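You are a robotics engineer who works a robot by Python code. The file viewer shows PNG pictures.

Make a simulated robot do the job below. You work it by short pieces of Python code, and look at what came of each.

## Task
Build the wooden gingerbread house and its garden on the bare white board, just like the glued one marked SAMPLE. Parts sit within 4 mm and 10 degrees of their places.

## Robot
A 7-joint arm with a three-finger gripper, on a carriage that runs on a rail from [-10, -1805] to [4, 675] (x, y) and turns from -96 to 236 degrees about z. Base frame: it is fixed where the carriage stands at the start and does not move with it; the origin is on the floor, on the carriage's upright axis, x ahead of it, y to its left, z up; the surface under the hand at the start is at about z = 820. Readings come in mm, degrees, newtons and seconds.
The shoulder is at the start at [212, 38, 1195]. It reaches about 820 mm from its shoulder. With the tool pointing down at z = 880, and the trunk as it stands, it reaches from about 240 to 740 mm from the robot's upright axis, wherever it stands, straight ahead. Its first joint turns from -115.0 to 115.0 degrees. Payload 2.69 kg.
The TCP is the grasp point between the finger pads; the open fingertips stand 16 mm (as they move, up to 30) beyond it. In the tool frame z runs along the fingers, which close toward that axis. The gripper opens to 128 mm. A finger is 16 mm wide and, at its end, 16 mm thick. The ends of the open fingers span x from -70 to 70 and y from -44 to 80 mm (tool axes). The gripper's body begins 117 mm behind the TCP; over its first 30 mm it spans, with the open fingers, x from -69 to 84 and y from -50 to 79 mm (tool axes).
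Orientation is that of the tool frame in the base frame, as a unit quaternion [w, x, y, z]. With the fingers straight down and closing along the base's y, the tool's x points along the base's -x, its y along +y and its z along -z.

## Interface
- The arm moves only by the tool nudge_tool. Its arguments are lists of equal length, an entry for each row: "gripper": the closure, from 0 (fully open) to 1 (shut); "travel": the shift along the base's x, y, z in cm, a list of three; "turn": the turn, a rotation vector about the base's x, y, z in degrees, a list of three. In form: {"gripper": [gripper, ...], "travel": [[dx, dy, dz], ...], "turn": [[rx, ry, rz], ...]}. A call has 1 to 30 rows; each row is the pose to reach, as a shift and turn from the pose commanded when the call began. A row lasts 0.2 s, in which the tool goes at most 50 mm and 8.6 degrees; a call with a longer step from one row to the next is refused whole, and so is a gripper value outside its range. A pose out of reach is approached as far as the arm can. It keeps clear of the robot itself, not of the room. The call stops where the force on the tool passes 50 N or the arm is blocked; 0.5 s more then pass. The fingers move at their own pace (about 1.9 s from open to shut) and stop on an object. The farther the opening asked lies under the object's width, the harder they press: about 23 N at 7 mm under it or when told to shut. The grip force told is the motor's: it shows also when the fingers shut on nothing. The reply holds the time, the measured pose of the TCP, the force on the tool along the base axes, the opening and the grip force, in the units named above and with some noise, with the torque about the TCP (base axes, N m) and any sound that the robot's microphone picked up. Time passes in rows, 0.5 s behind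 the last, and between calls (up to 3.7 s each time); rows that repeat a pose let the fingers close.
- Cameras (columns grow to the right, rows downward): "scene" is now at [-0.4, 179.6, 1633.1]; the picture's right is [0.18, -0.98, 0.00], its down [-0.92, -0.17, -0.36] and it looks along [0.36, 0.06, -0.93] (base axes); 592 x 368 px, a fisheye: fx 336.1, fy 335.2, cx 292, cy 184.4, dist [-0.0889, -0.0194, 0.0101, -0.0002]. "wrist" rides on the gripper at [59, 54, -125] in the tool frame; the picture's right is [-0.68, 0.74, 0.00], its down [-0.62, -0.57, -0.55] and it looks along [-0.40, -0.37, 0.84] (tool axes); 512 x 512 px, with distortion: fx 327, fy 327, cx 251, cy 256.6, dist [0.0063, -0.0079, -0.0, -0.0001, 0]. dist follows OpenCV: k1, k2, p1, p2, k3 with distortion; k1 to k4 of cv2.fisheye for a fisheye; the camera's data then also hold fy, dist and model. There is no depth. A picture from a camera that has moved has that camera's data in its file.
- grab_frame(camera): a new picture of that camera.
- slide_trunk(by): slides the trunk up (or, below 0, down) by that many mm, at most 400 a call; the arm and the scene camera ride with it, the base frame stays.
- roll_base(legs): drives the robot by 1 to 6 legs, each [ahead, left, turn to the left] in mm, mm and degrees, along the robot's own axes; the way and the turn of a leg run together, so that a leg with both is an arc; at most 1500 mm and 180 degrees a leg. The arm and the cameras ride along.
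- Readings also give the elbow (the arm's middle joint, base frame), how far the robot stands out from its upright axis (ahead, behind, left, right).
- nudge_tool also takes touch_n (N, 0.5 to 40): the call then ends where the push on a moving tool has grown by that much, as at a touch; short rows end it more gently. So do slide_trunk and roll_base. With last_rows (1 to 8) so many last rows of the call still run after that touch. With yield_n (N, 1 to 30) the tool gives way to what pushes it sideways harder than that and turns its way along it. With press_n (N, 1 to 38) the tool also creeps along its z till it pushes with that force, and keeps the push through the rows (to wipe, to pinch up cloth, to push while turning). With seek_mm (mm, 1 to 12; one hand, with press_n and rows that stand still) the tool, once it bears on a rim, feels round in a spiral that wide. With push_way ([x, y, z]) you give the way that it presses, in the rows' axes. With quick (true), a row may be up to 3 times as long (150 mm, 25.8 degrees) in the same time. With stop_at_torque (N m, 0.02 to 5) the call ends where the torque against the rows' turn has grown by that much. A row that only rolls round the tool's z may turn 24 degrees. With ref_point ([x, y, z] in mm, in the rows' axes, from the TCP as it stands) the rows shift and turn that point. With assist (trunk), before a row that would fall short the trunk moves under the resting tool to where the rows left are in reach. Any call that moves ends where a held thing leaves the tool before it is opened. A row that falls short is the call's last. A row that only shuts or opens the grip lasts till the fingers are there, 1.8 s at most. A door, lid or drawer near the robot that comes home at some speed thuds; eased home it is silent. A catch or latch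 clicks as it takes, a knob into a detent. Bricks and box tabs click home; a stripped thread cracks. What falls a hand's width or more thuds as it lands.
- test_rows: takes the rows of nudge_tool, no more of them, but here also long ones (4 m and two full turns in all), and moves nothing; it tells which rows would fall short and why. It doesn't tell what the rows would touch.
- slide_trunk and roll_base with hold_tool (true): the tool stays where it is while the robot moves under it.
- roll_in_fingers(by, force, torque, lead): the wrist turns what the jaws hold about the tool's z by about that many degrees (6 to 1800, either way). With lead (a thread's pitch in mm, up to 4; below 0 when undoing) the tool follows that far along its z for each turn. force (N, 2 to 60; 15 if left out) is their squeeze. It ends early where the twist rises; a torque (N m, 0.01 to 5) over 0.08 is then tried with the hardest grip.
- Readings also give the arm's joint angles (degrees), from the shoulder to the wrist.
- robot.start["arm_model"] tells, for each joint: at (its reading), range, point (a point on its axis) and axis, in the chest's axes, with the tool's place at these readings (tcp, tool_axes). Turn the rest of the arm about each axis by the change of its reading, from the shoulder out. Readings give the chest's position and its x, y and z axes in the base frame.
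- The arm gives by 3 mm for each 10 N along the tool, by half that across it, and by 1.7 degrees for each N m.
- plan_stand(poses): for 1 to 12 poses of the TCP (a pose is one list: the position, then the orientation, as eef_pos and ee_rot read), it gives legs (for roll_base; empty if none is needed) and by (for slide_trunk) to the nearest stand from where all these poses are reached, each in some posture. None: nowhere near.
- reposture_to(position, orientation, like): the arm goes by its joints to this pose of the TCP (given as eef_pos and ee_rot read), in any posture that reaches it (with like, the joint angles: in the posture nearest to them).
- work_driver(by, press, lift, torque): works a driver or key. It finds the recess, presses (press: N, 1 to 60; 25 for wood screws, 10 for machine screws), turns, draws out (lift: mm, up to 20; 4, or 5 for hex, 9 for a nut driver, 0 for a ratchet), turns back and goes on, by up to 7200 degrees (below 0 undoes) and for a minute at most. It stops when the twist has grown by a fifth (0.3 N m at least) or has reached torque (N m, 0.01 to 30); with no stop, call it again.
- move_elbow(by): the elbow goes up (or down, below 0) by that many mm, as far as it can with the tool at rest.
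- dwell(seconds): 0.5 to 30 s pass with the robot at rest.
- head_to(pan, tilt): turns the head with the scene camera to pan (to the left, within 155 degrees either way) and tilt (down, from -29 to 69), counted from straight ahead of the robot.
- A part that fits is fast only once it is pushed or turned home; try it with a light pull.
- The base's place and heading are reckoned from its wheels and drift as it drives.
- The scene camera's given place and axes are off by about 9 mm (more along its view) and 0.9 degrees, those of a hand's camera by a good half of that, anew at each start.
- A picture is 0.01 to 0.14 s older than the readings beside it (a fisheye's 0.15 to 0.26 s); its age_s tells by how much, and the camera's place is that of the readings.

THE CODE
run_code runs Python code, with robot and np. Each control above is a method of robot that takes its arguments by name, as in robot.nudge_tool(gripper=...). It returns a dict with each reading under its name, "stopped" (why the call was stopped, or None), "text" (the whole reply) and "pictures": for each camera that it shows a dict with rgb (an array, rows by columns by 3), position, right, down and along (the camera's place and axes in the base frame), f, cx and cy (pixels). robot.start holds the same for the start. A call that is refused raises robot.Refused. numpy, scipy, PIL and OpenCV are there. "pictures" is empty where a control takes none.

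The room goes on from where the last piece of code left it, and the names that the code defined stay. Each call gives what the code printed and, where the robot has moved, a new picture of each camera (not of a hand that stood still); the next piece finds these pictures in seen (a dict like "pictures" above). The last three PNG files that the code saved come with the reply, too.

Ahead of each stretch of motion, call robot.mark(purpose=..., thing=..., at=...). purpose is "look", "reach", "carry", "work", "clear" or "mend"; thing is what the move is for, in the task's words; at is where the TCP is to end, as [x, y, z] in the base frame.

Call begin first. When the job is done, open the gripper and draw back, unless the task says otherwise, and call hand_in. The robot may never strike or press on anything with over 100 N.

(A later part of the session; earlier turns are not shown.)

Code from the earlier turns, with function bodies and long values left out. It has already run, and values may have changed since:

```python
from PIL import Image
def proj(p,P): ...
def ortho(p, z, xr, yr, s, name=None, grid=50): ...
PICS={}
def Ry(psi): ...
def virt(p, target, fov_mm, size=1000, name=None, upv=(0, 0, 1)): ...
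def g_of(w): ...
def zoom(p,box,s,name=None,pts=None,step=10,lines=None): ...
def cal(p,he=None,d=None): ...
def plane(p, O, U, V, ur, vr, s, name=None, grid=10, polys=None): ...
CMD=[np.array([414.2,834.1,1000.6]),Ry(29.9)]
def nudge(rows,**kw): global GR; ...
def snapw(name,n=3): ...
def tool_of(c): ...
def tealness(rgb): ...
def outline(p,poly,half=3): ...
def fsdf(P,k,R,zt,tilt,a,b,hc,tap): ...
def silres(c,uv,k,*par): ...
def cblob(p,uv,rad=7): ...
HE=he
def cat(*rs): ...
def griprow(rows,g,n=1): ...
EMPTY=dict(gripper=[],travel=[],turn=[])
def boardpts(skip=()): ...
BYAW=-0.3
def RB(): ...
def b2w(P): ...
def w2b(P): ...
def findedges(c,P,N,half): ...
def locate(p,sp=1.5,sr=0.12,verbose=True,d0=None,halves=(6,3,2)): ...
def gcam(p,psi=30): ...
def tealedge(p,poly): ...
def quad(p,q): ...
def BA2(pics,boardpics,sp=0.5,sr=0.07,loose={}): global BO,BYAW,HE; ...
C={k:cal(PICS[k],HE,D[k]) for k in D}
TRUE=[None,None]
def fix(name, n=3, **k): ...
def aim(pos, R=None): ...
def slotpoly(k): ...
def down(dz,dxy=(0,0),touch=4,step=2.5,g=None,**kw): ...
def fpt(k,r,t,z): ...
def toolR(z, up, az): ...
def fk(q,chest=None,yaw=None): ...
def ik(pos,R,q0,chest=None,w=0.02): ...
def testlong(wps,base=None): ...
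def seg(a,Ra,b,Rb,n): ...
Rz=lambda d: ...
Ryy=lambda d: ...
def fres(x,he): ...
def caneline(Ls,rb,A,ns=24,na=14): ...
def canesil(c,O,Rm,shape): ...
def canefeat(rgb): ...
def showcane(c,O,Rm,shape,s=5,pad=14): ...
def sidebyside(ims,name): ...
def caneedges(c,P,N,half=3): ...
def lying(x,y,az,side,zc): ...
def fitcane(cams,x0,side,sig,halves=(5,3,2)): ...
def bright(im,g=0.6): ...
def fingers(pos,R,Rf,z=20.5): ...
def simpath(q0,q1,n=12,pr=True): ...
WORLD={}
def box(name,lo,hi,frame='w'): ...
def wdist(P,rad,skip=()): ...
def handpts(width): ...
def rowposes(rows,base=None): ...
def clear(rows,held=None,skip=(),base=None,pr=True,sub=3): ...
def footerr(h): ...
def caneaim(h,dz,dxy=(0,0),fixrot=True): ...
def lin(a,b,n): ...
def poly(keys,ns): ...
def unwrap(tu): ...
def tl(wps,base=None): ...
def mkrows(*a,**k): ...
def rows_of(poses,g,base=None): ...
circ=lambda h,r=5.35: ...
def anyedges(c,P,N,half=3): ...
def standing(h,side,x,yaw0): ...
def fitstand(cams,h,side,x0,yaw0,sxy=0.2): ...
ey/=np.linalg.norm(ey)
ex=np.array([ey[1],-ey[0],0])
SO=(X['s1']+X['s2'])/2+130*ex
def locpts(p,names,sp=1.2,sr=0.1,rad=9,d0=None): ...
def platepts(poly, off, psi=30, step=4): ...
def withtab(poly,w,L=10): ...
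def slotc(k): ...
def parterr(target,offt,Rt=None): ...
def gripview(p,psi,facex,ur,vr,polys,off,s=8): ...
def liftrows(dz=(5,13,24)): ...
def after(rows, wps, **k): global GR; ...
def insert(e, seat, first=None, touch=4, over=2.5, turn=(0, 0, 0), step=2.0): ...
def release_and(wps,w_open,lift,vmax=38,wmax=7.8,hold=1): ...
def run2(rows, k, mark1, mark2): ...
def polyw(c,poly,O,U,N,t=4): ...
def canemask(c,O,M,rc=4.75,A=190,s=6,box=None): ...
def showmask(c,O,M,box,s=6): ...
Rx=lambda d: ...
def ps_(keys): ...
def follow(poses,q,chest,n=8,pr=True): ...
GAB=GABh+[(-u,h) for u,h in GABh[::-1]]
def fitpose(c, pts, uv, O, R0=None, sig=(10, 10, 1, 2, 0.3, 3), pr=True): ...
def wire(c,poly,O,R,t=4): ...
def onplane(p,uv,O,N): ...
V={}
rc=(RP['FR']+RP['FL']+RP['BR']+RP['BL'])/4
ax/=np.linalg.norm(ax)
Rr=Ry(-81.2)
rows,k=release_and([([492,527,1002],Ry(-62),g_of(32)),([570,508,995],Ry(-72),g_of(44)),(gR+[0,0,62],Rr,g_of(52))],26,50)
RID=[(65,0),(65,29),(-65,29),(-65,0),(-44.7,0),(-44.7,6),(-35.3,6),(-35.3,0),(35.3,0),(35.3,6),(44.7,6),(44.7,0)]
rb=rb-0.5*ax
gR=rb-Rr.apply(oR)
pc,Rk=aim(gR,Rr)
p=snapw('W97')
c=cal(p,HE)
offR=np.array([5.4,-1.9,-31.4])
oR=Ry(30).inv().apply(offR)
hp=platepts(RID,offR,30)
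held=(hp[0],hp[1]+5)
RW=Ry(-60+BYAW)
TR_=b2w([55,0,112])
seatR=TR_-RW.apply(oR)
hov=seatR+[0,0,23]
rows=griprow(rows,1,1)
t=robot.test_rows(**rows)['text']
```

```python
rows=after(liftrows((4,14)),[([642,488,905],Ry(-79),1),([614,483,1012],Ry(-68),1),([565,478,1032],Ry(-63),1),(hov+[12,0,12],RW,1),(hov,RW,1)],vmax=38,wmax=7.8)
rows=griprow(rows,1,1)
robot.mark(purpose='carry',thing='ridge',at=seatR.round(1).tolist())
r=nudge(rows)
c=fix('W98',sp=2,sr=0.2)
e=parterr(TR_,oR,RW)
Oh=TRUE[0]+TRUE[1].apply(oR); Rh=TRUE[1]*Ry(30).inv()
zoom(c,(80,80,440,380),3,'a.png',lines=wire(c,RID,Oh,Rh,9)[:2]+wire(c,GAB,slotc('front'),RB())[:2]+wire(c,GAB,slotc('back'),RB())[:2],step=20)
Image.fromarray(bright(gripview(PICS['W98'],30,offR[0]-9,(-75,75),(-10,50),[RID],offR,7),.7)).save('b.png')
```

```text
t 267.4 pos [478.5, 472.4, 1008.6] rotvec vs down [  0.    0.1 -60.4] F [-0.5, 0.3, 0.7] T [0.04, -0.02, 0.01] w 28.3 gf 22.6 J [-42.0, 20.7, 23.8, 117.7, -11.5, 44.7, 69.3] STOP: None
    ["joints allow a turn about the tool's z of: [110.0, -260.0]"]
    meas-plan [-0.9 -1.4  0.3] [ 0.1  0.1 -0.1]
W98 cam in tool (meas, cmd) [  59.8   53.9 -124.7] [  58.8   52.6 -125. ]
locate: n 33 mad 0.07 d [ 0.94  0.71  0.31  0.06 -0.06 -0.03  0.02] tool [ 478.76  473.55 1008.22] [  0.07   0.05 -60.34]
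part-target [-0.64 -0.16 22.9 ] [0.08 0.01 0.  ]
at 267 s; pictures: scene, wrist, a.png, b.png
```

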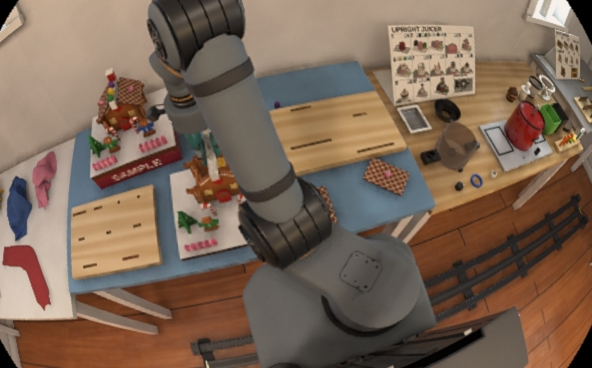

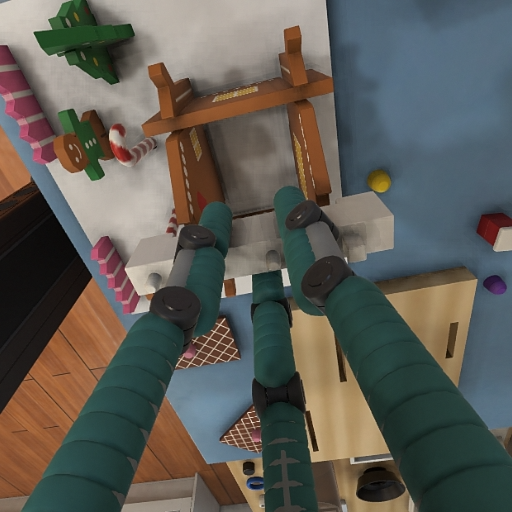

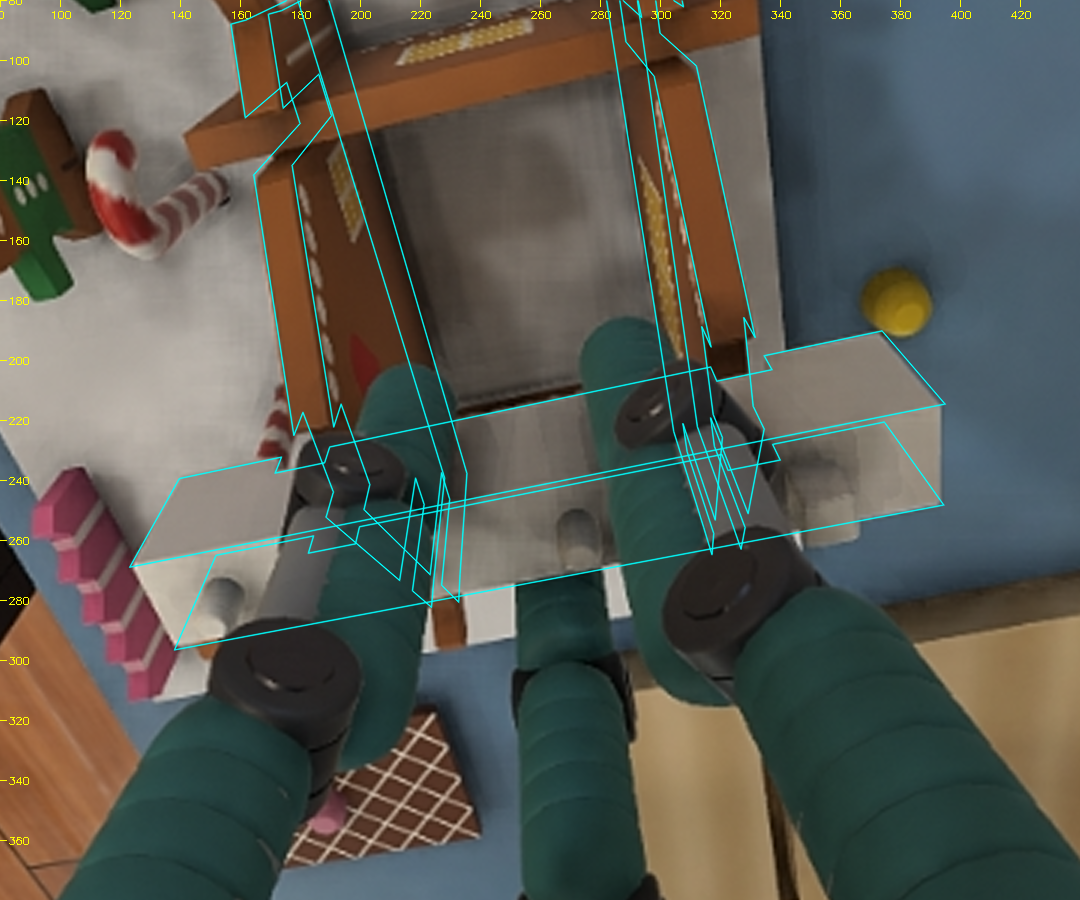

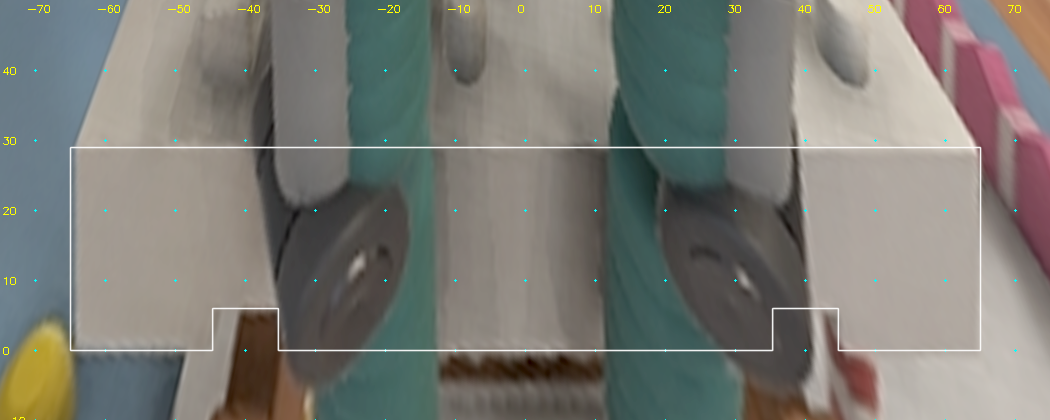

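```python
zs=[3,6,8.5,11,13.5,16,18,20,22,24,25.5]
rows=dict(gripper=[1.0]*len(zs),travel=[[0.03,0.01,-z/10] for z in zs],turn=[[0,0,0]]*len(zs))
r=nudge(rows,touch_n=5)
c=fix('W99',sp=2,sr=0.2)
e=parterr(TR_,oR,RW)
Oh=TRUE[0]+TRUE[1].apply(oR); Rh=TRUE[1]*Ry(30).inv()
zoom(c,(80,80,440,380),3,'a.png',lines=wire(c,RID,Oh,Rh,9)[:2]+wire(c,GAB,slotc('front'),RB())[:2]+wire(c,GAB,slotc('back'),RB())[:2],step=20)
```

```text
t 270.1 pos [479.5, 473.8, 986.0] rotvec vs down [  0.    0.1 -60.4] F [0.2, -0.3, 0.5] T [0.01, 0.01, -0.02] w 28.2 gf 22.5 J [-42.4, 21.3, 27.0, 118.9, -10.0, 39.6, 70.5] STOP: stopped in row 11: the force on the tool changed by as much as was asked; the commanded pose now lies on the row's line, as far along as the tool got
    ["joints allow a turn about the tool's z of: [110.0, -260.0]", "stopped in row 11: the force on the tool changed by as much as was asked; the commanded pose now lies on the row's line, as far along as the tool got"]
    meas-plan [-0.2 -0.1  3.2] [ 0.1  0.1 -0.1]
W99 cam in tool (meas, cmd) [  60.5   53.9 -126.7] [  60.2   54.1 -126.8]
locate: n 31 mad 0.06 d [ 1.05 -1.14 -0.52  0.   -0.06 -0.07 -0.06] tool [479.42 473.59 986.96] [ -0.01   0.07 -60.36]
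part-target [-0.   -0.15  1.65] [ 0.03  0.06 -0.01]
at 270 s; pictures: scene, wrist, a.png
```

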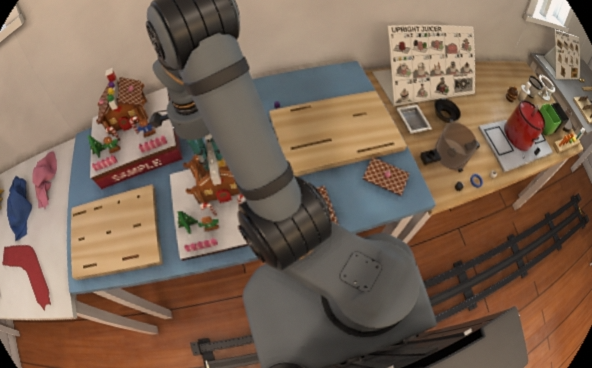

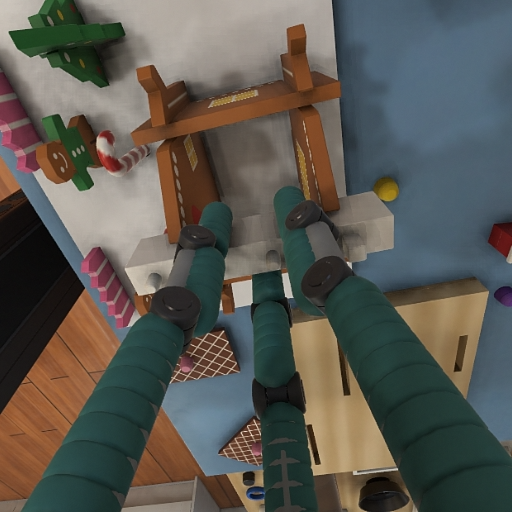

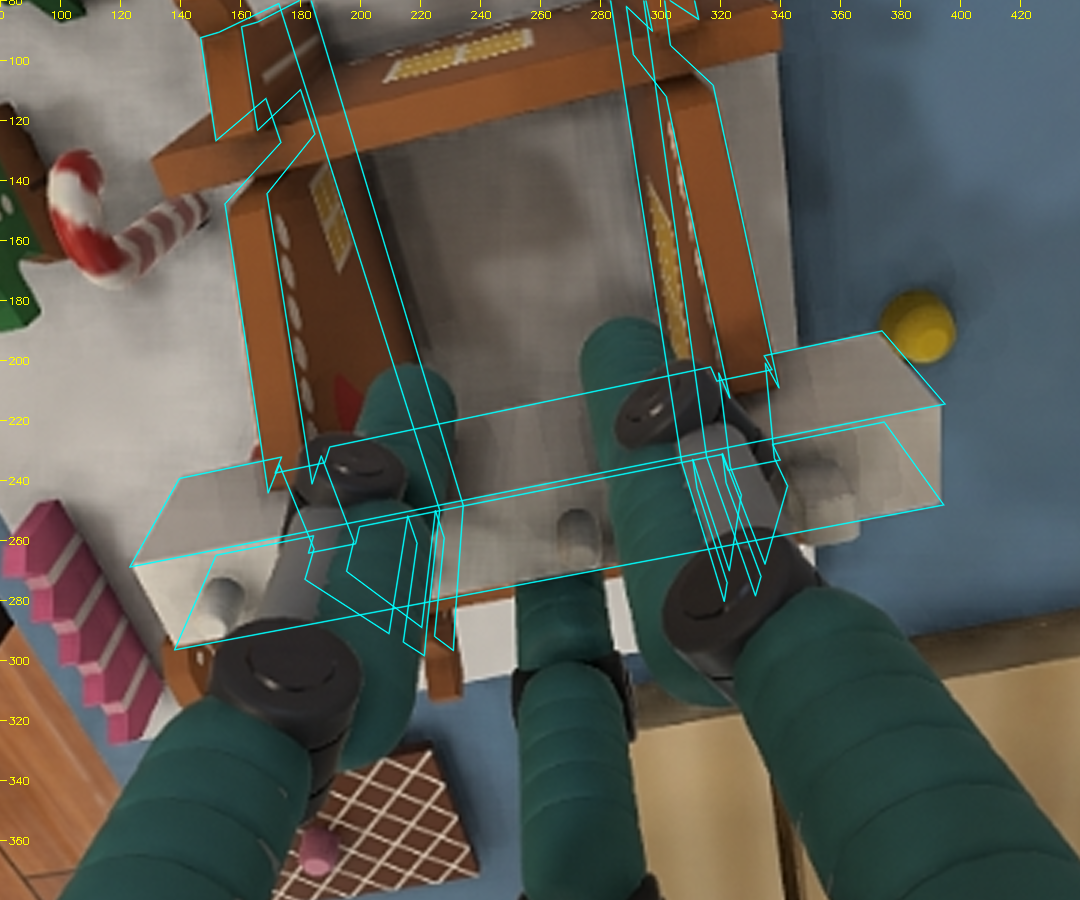

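```python
def s2w(P): return SO+np.array(P,float)@np.array([ex,ey,[0,0,1]])
def w2s(P): return (np.array(P,float)-SO)@np.array([ex,ey,[0,0,1]]).T
tg=s2w([55,0,110])
for k_,c_ in C.items():
    d=tg-c_['position']; a=np.degrees(np.arccos(d@c_['along']/np.linalg.norm(d)))
    if a<50: print(k_,c_['position'].round(0),proj(c_,tg).round(0),round(np.linalg.norm(d)))
for k_,nm in(('W2','a.png'),('W18','b.png'),('W29','c.png')):
    V[k_]=virt(C[k_],tg,240,1100); zoom(V[k_],(0,0,1100,1100),1,nm,step=50)
```

```text
W2 [ 477.  864. 1276.] [[347. 350.]] 422
W3 [ 335.  849. 1130.] [[244. 554.]] 474
W4 [ 332.  847. 1072.] [[244. 638.]] 465
W6 [ 332.  848. 1126.] [[245. 561.]] 475
W18 [243. 387. 976.] [[ 83. 191.]] 643
W19 [241. 387. 958.] [[ 76. 184.]] 646
W20 [240. 387. 950.] [[ 72. 181.]] 647
W21 [240. 387. 946.] [[ 71. 179.]] 648
W22 [224. 387. 946.] [[ 75. 176.]] 661
W29 [243. 529. 985.] [[ 92. -39.]] 577
W30 [242. 527. 972.] [[ 91. -54.]] 580
W31 [241. 525. 962.] [[ 91. -65.]] 581
W32 [241. 526. 957.] [[ 92. -66.]] 582
W33 [224. 526. 959.] [[ 98. -61.]] 597
W34 [ 419.  889. 1070.] [[169. 620.]] 395
W57 [ 333.  956. 1084.] [[142. 622.]] 502
at 270 s; pictures: a.png, b.png, c.png
```

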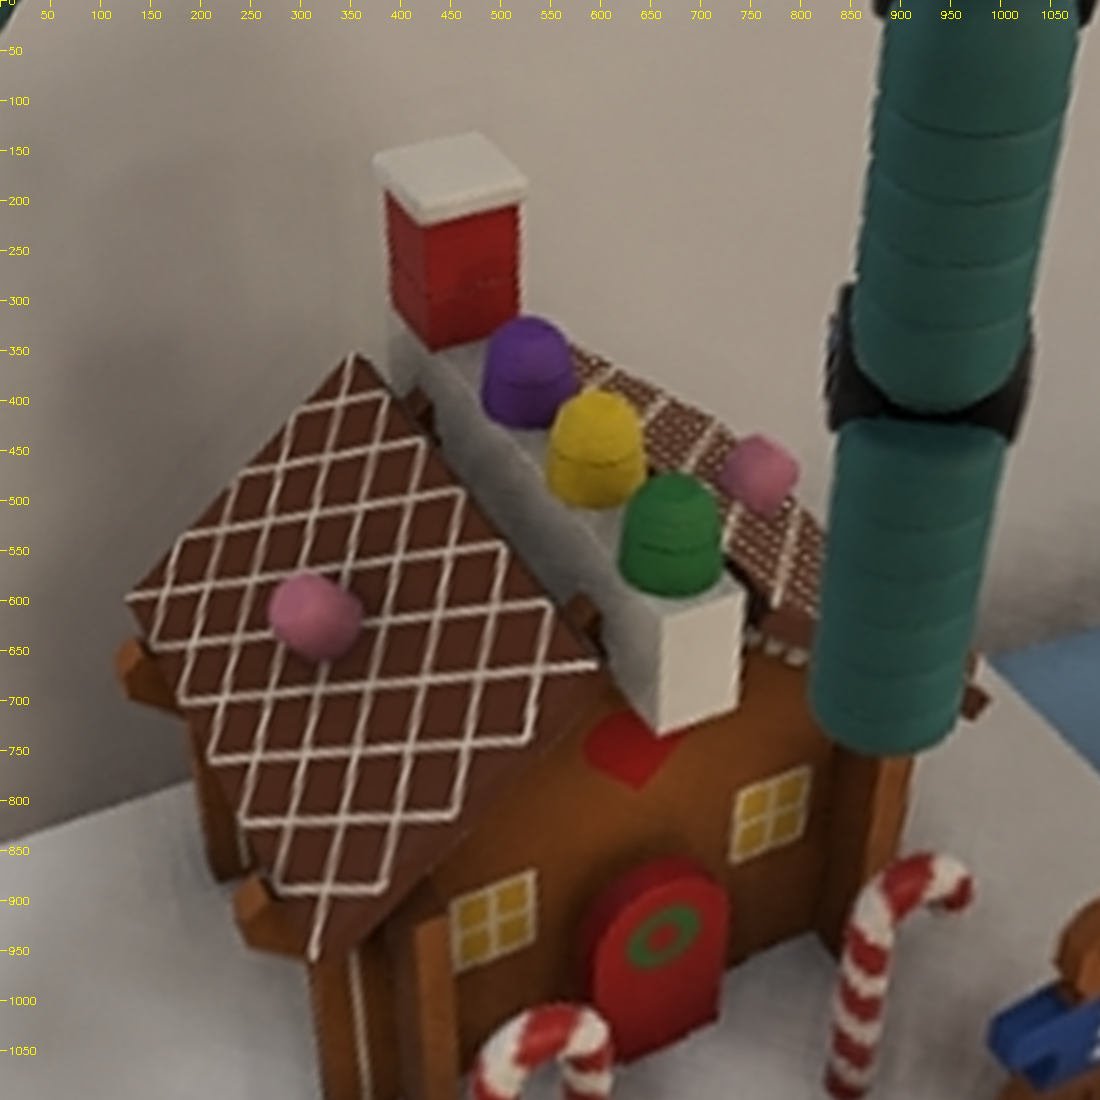

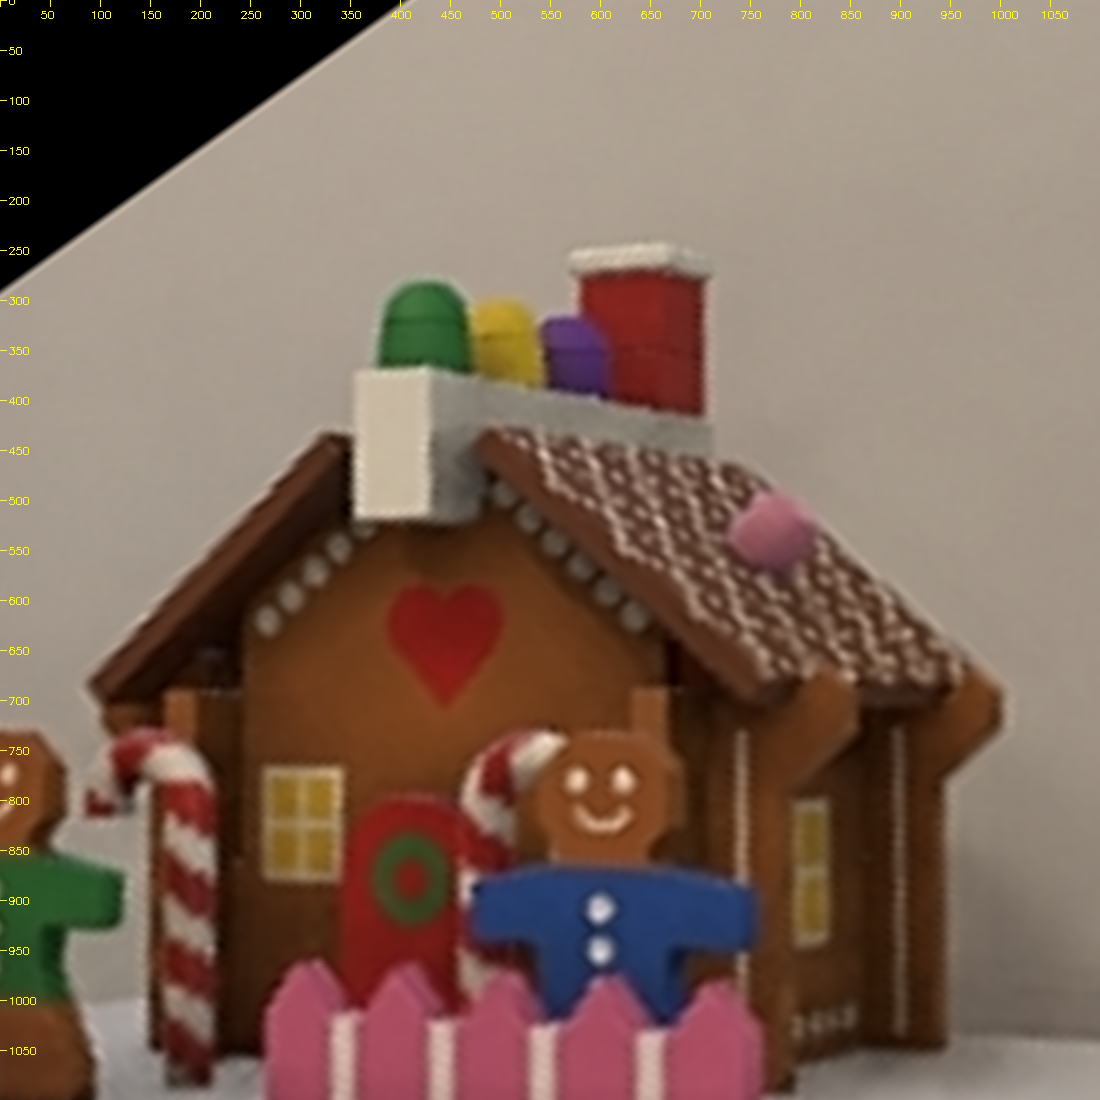

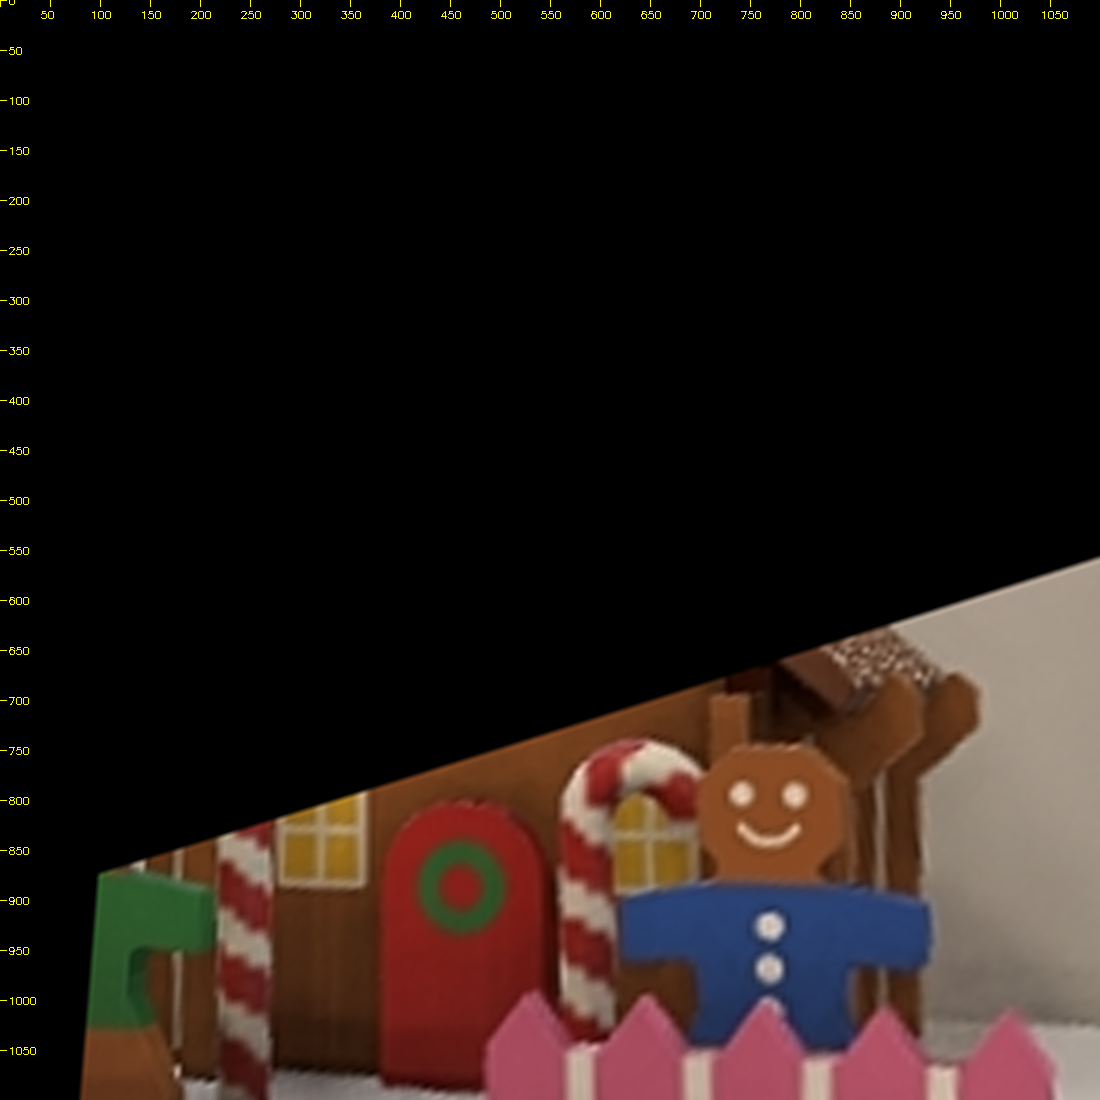

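```python
ZR=828.5
ims=[]
for k_ in('W83','W84','W77','W0'):
    ims.append(ortho(C[k_],ZR,(265,420),(180,295),4,None,grid=10))
sidebyside(ims[:3],'a.png')
ims=[]
for k_ in('W89','W91','W70'):
    ims.append(ortho(C[k_],ZR,(295,460),(-65,100),3,None,grid=10))
sidebyside(ims,'b.png')
ims=[]
for k_,t_ in(('W84',[342,238,836]),('W91',[377,17,836]),('W73',[377,17,836]),('W78',[377,17,836]),('W93',[342,238,836]),('W86',[342,238,836])):
    V[k_+'k']=virt(C[k_],t_,50,400); ims.append(zoom(V[k_+'k'],(0,0,400,400),1,None,step=50))
Image.fromarray(np.vstack([np.hstack(ims[:3]),np.hstack(ims[3:])])).save('c.png')
```

```text
at 270 s; pictures: a.png, b.png, c.png
```

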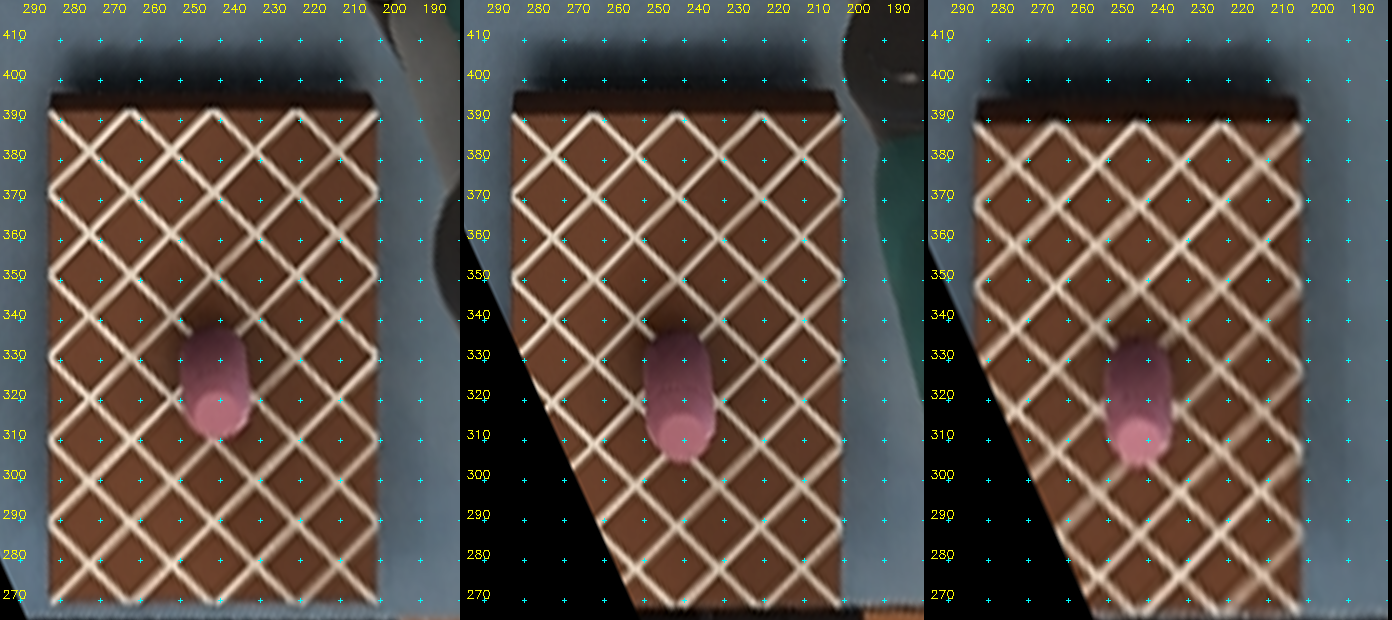

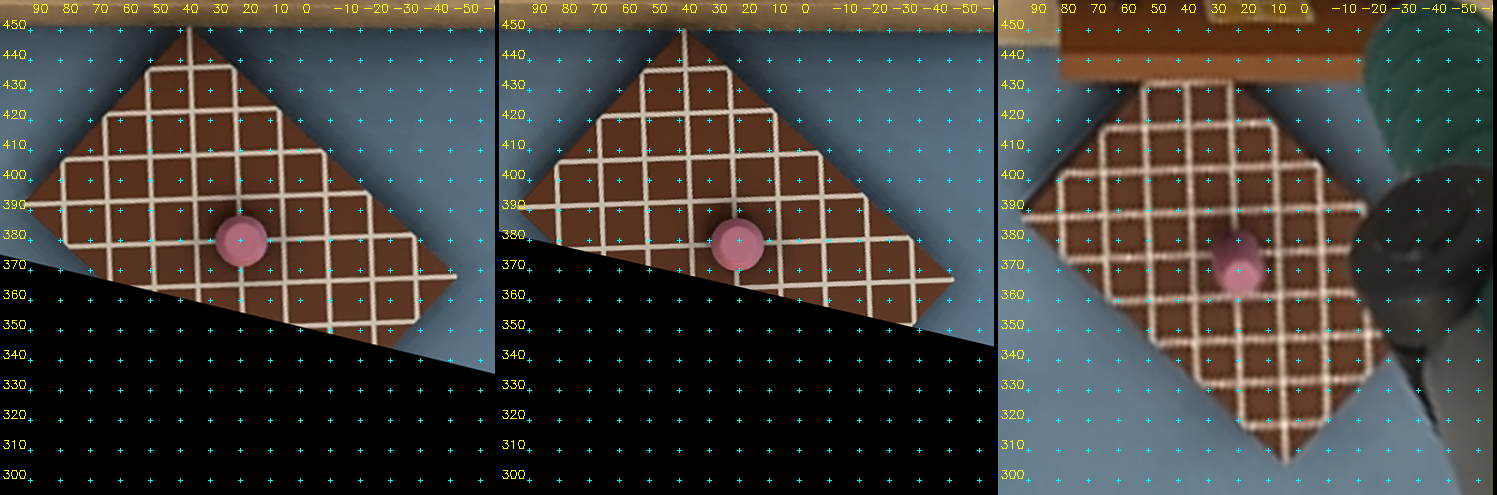

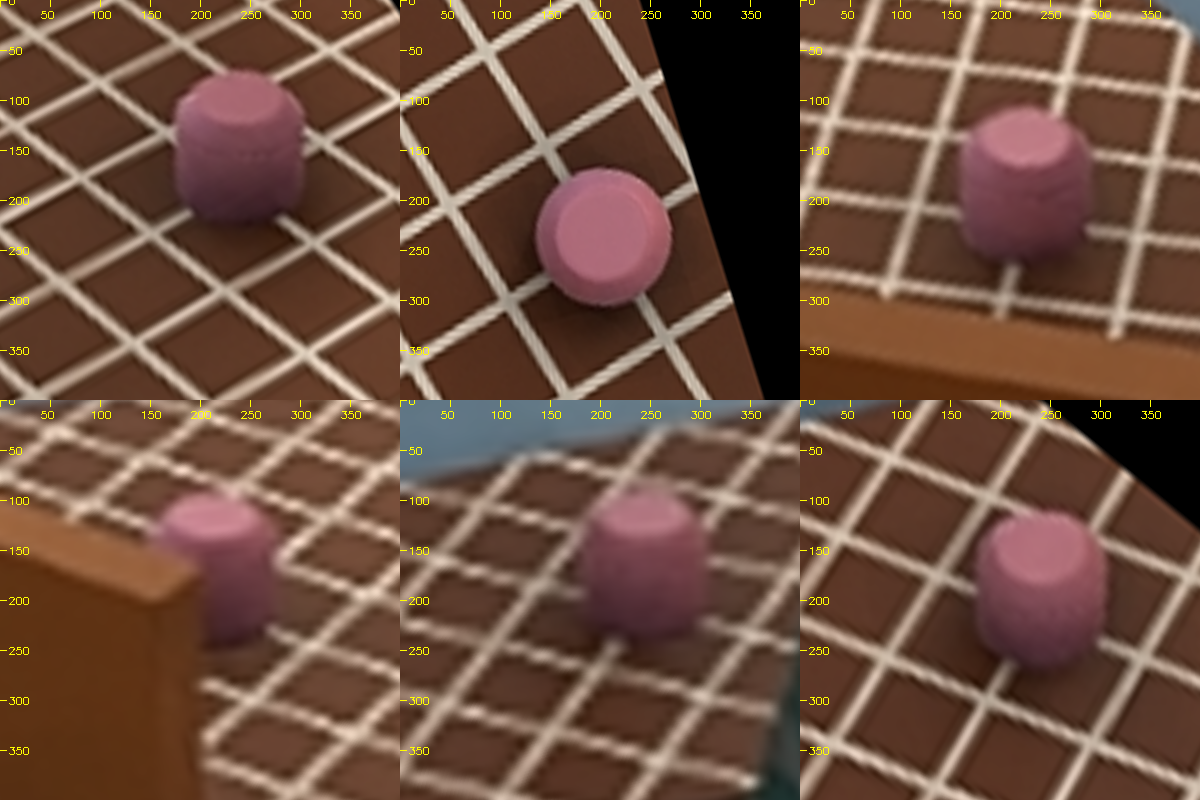

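```python
def roofimg(c,z,cx,cy,yaw,s=3,half=(75,55),grid=0):
    U=Rz(yaw).apply([1,0,0]); Vv=Rz(yaw).apply([0,1,0])
    return plane(c,[cx,cy,z],U,Vv,(-half[0],half[0]),(-half[1],half[1]),s,None,grid=grid)
def lattice(s=3,half=(75,55),L=124,W=82.6):
    us=np.arange(-half[0],half[0],1/s); vs=np.arange(half[1],-half[1],-1/s); A,B=np.meshgrid(us,vs)
    pu,pv=L/6,W/4; d1=np.abs(((A/pu+B/pv)+.5)%1-.5); d2=np.abs(((A/pu-B/pv)+.5)%1-.5)
    d=np.minimum(d1,d2)*pu/np.sqrt(2); return np.exp(-d**2/2/1.0**2),(np.abs(A)<L/2-1)&(np.abs(B)<W/2-1)&(A**2+B**2>16**2)
def fitroof(c,z,x0,L=124,W=82.6,pr=True):
    from scipy.optimize import minimize
    T,M=lattice(2,L=L,W=W)
    def f(x):
        im=roofimg(c,z,x[0],x[1],x[2],2).astype(float); g=im.min(2); m=M&(im[...,0]>=im[...,1])&(im.sum(2)>30)
        if m.sum()<500: return 0
        return -np.corrcoef(g[m],T[m])[0,1]
    best=min([minimize(f,np.array(x0)+[dx,dy,0],method='Nelder-Mead',options=dict(xatol=.03,fatol=1e-4,initial_simplex=np.array(x0)+[dx,dy,0]+np.r_[np.zeros((1,3)),np.eye(3)*1.5])) for dx,dy in((0,0),(4,0),(-4,0))],key=lambda s:s.fun)
    return best.x,-best.fun
A=[];B=[]
for k_,g in(('W83',(331,241.5,0)),('W84',(330,241.5,0)),('W77',(328,242,0)),('W86',(333,240,0)),('W87',(333,240,0)),('W68',(336,240,0)),('W67',(336,240,0))):
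    c_=C[k_]; x,sc=fitroof(c_,828.5,g); tn=(x[:2]-c_['position'][:2])/(c_['position'][2]-828.5)
    print(k_,x.round(2),round(sc,2),tn.round(2))
    if sc>.4: A+= [[1,0,tn[0]],[0,1,tn[1]]]; B+=[x[0],x[1]]
sol=np.linalg.lstsq(np.array(A),np.array(B),rcond=None)[0]; print(sol,(np.array(A)@sol-B).round(1))
ims=[]
for k_ in('W68','W88','W84'):
    ims.append(bright(virt(C[k_],[335,241,828],170,700)['rgb'],.6))
sidebyside(ims[:2],'a.png'); 
v=virt(C['W18'],s2w([20,45,95]),90,900); Image.fromarray(bright(v['rgb'],.5)).save('b.png')
```

```text
W83 [330.71 241.75   0.04] 0.93 [-0.95 -0.07]
W84 [329.73 241.84   0.06] 0.91 [-1.21 -0.08]
W77 [327.67 242.53   0.12] 0.93 [-1.21 -0.01]
W86 [336.15 236.66   0.03] 0.91 [-0.25 -0.69]
W87 [338.97 238.29   0.04] 0.31 [-0.3  -0.85]
W68 [333.43 245.25   0.  ] 0.78 [ 0.61 -0.88]
W67 [336.48 241.97   0.07] 0.29 [ 0.57 -0.81]
[333.04803504 242.48242258   2.51456447] [-0.   0.6  0.3  0.4  2.3 -0.1 -3.7  4.1  1.2 -5. ]
at 270 s; pictures: a.png, b.png
```

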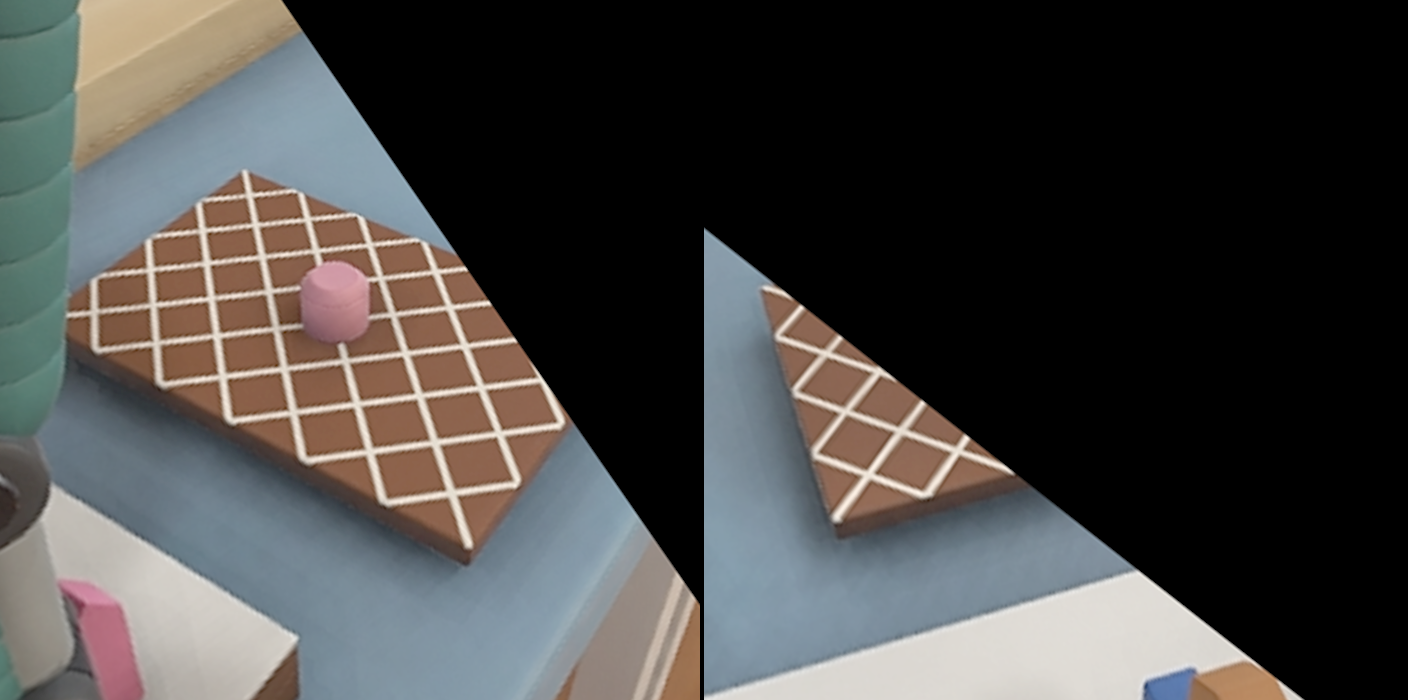

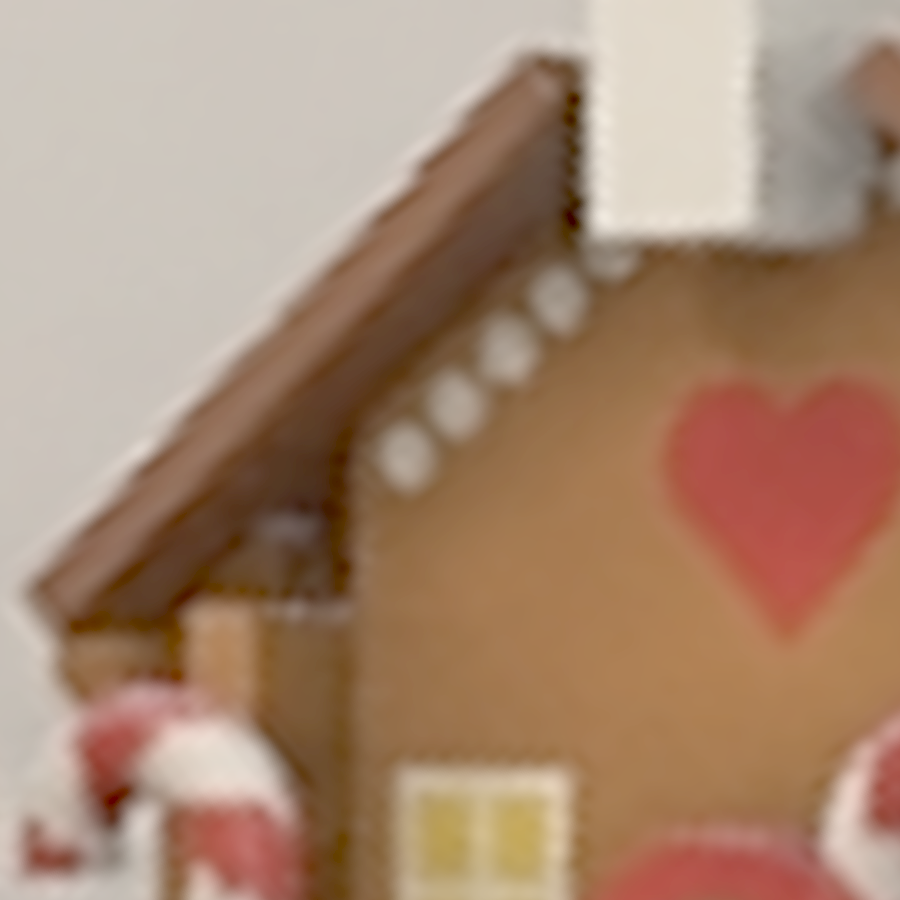

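```python
A=[];B=[]
for k_ in('W83','W84','W77','W86','W68','W67','W93','W92','W98','W99','W69'):
    c_=C[k_]; x,sc=fitroof(c_,836.5,(338.5,242.3,0)); tn=(x[:2]-c_['position'][:2])/(c_['position'][2]-836.5)
    print(k_,x.round(2),round(sc,2),tn.round(2))
    if sc>.6: A+= [[1,0,tn[0]],[0,1,tn[1]]]; B+=[x[0],x[1]]
sol=np.linalg.lstsq(np.array(A),np.array(B),rcond=None)[0]; print(sol,(np.array(A)@sol-B).round(1))
L_=[]
for nm,t_ in(('r1',np.array([338,242,830.])),('r2',np.array([378,21,830.]))):
    for k_,c_ in C.items():
        d=t_-c_['position']; a=np.degrees(np.arccos(d@c_['along']/np.linalg.norm(d))); q=proj(c_,t_)[0]
        el=np.degrees(np.arcsin(-d[2]/np.linalg.norm(d)))
        if a<50 and 0<q[0]<512 and 0<q[1]<512 and el<36: L_.append((nm,k_,t_)); print(nm,k_,round(el),q.round(0),round(np.linalg.norm(d)))
```

```text
W83 [338.16 242.27   0.04] 0.61 [-0.95 -0.07]
W84 [338.88 242.34   0.29] 0.52 [-1.22 -0.08]
W77 [337.1  242.61   0.17] 0.68 [-1.21 -0.02]
W86 [337.49 242.2   -0.04] 0.66 [-0.25 -0.69]
W68 [338.33 242.26  -0.14] 0.52 [ 0.67 -0.94]
W67 [338.25 242.11  -0.12] 0.53 [ 0.61 -0.85]
W93 [337.29 242.44   0.11] 0.7 [-0.58 -1.37]
W92 [337.42 243.12   0.1 ] 0.72 [-0.49 -1.15]
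W98 [337.32 242.81   0.31] 0.69 [-0.52 -1.03]
W99 [337.37 242.15   0.22] 0.72 [-0.56 -1.11]
W69 [337.78 242.65   0.2 ] 0.71 [-0.65 -0.46]
[337.42124053 242.45249483  -0.10684645] [-0.6  0.2  0.4 -0.2 -0.   0.3  0.2  0.2  0.1 -0.5  0.2 -0.2  0.1  0.4 -0.3 -0.1]
r1 W40 32 [276. 410.] 503
r1 W41 29 [280. 432.] 489
r1 W42 27 [280. 443.] 483
r1 W43 28 [280. 442.] 483
r1 W44 24 [108. 455.] 622
r1 W45 19 [ 93. 503.] 602
r1 W46 31 [162. 413.] 411
r1 W47 28 [160. 429.] 402
r1 W49 35 [135. 375.] 426
r1 W50 31 [127. 403.] 408
r1 W51 33 [122. 419.] 399
r1 W53 28 [136. 380.] 420
r1 W54 31 [125. 409.] 406
r1 W55 32 [124. 413.] 405
r1 W75 35 [270. 388.] 451
r1 W76 34 [273. 393.] 446
r1 W78 34 [  1. 335.] 462
r1 W79 34 [  2. 335.] 461
r1 W93 34 [202. 388.] 483
r1 W94 29 [196. 430.] 453
r1 W95 25 [166. 460.] 516
r2 W40 22 [323. 480.] 696
r2 W41 20 [328. 500.] 687
r2 W42 19 [329. 510.] 683
r2 W43 19 [329. 509.] 683
r2 W46 20 [166. 501.] 613
r2 W48 24 [176. 463.] 635
r2 W49 23 [144. 469.] 619
r2 W50 20 [141. 495.] 606
r2 W52 25 [149. 456.] 620
r2 W53 19 [151. 457.] 622
r2 W54 21 [139. 504.] 604
r2 W55 21 [138. 509.] 604
r2 W56 25 [150. 458.] 625
r2 W74 27 [389. 430.] 609
r2 W75 26 [387. 443.] 602
r2 W76 25 [391. 447.] 599
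r2 W78 32 [179. 406.] 486
r2 W79 32 [180. 406.] 486
r2 W80 28 [436. 411.] 589
r2 W81 27 [440. 418.] 585
r2 W82 26 [444. 425.] 580
r2 W84 33 [265. 402.] 374
r2 W85 33 [265. 402.] 374
r2 W92 28 [261. 437.] 678
r2 W93 25 [265. 462.] 659
r2 W94 20 [266. 503.] 636
r2 W95 19 [280. 510.] 655
r2 W98 29 [255. 428.] 626
r2 W99 28 [255. 440.] 616
at 270 s; pictures: none, as the robot has not moved
```

```python
ims=[]
for k_ in('W45','W44','W47','W42','W53','W94'):
    ims.append(bright(virt(C[k_],[338,242,830],160,900)['rgb'][250:650],.6))
Image.fromarray(np.vstack([np.hstack(ims[:2]),np.hstack(ims[2:4]),np.hstack(ims[4:])])).resize((1500,1000)).save('a.png')
ims=[]
for k_ in('W53','W46','W48','W76','W82','W52'):
    ims.append(bright(virt(C[k_],[380,21,830],180,900)['rgb'][250:650],.6))
Image.fromarray(np.vstack([np.hstack(ims[:2]),np.hstack(ims[2:4]),np.hstack(ims[4:])])).resize((1500,1000)).save('b.png')
for L,W in((120,80),(118,80),(120,78),(122,80)): print(L,W,fitroof(C['W83'],836.4,(338.2,242.3,0),L,W),fitroof(C['W90'],836.4,(378,21.5,47),L,W))
```

```text
120 80 (array([338.20260787, 242.31910315,   0.03848469]), np.float64(0.9224612326778615)) (array([379.27239052,  20.07845345,  47.01123351]), np.float64(0.8771522864072926))
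118 80 (array([338.26819071, 242.32867731,   0.02273037]), np.float64(0.8207975682353043)) (array([379.40996985,  20.31836166,  46.75033783]), np.float64(0.8030578512597741))
120 78 (array([338.21430202, 242.37704808,   0.04839143]), np.float64(0.8262628217280991)) (array([379.44966665,  19.80048386,  47.32142533]), np.float64(0.8114886484666731))
122 80 (array([338.17913153, 242.30878268,   0.04512309]), np.float64(0.8653244730702372)) (array([379.11335223,  19.83957903,  47.2118624 ]), np.float64(0.8093339248479462))
at 270 s; pictures: a.png, b.png
```

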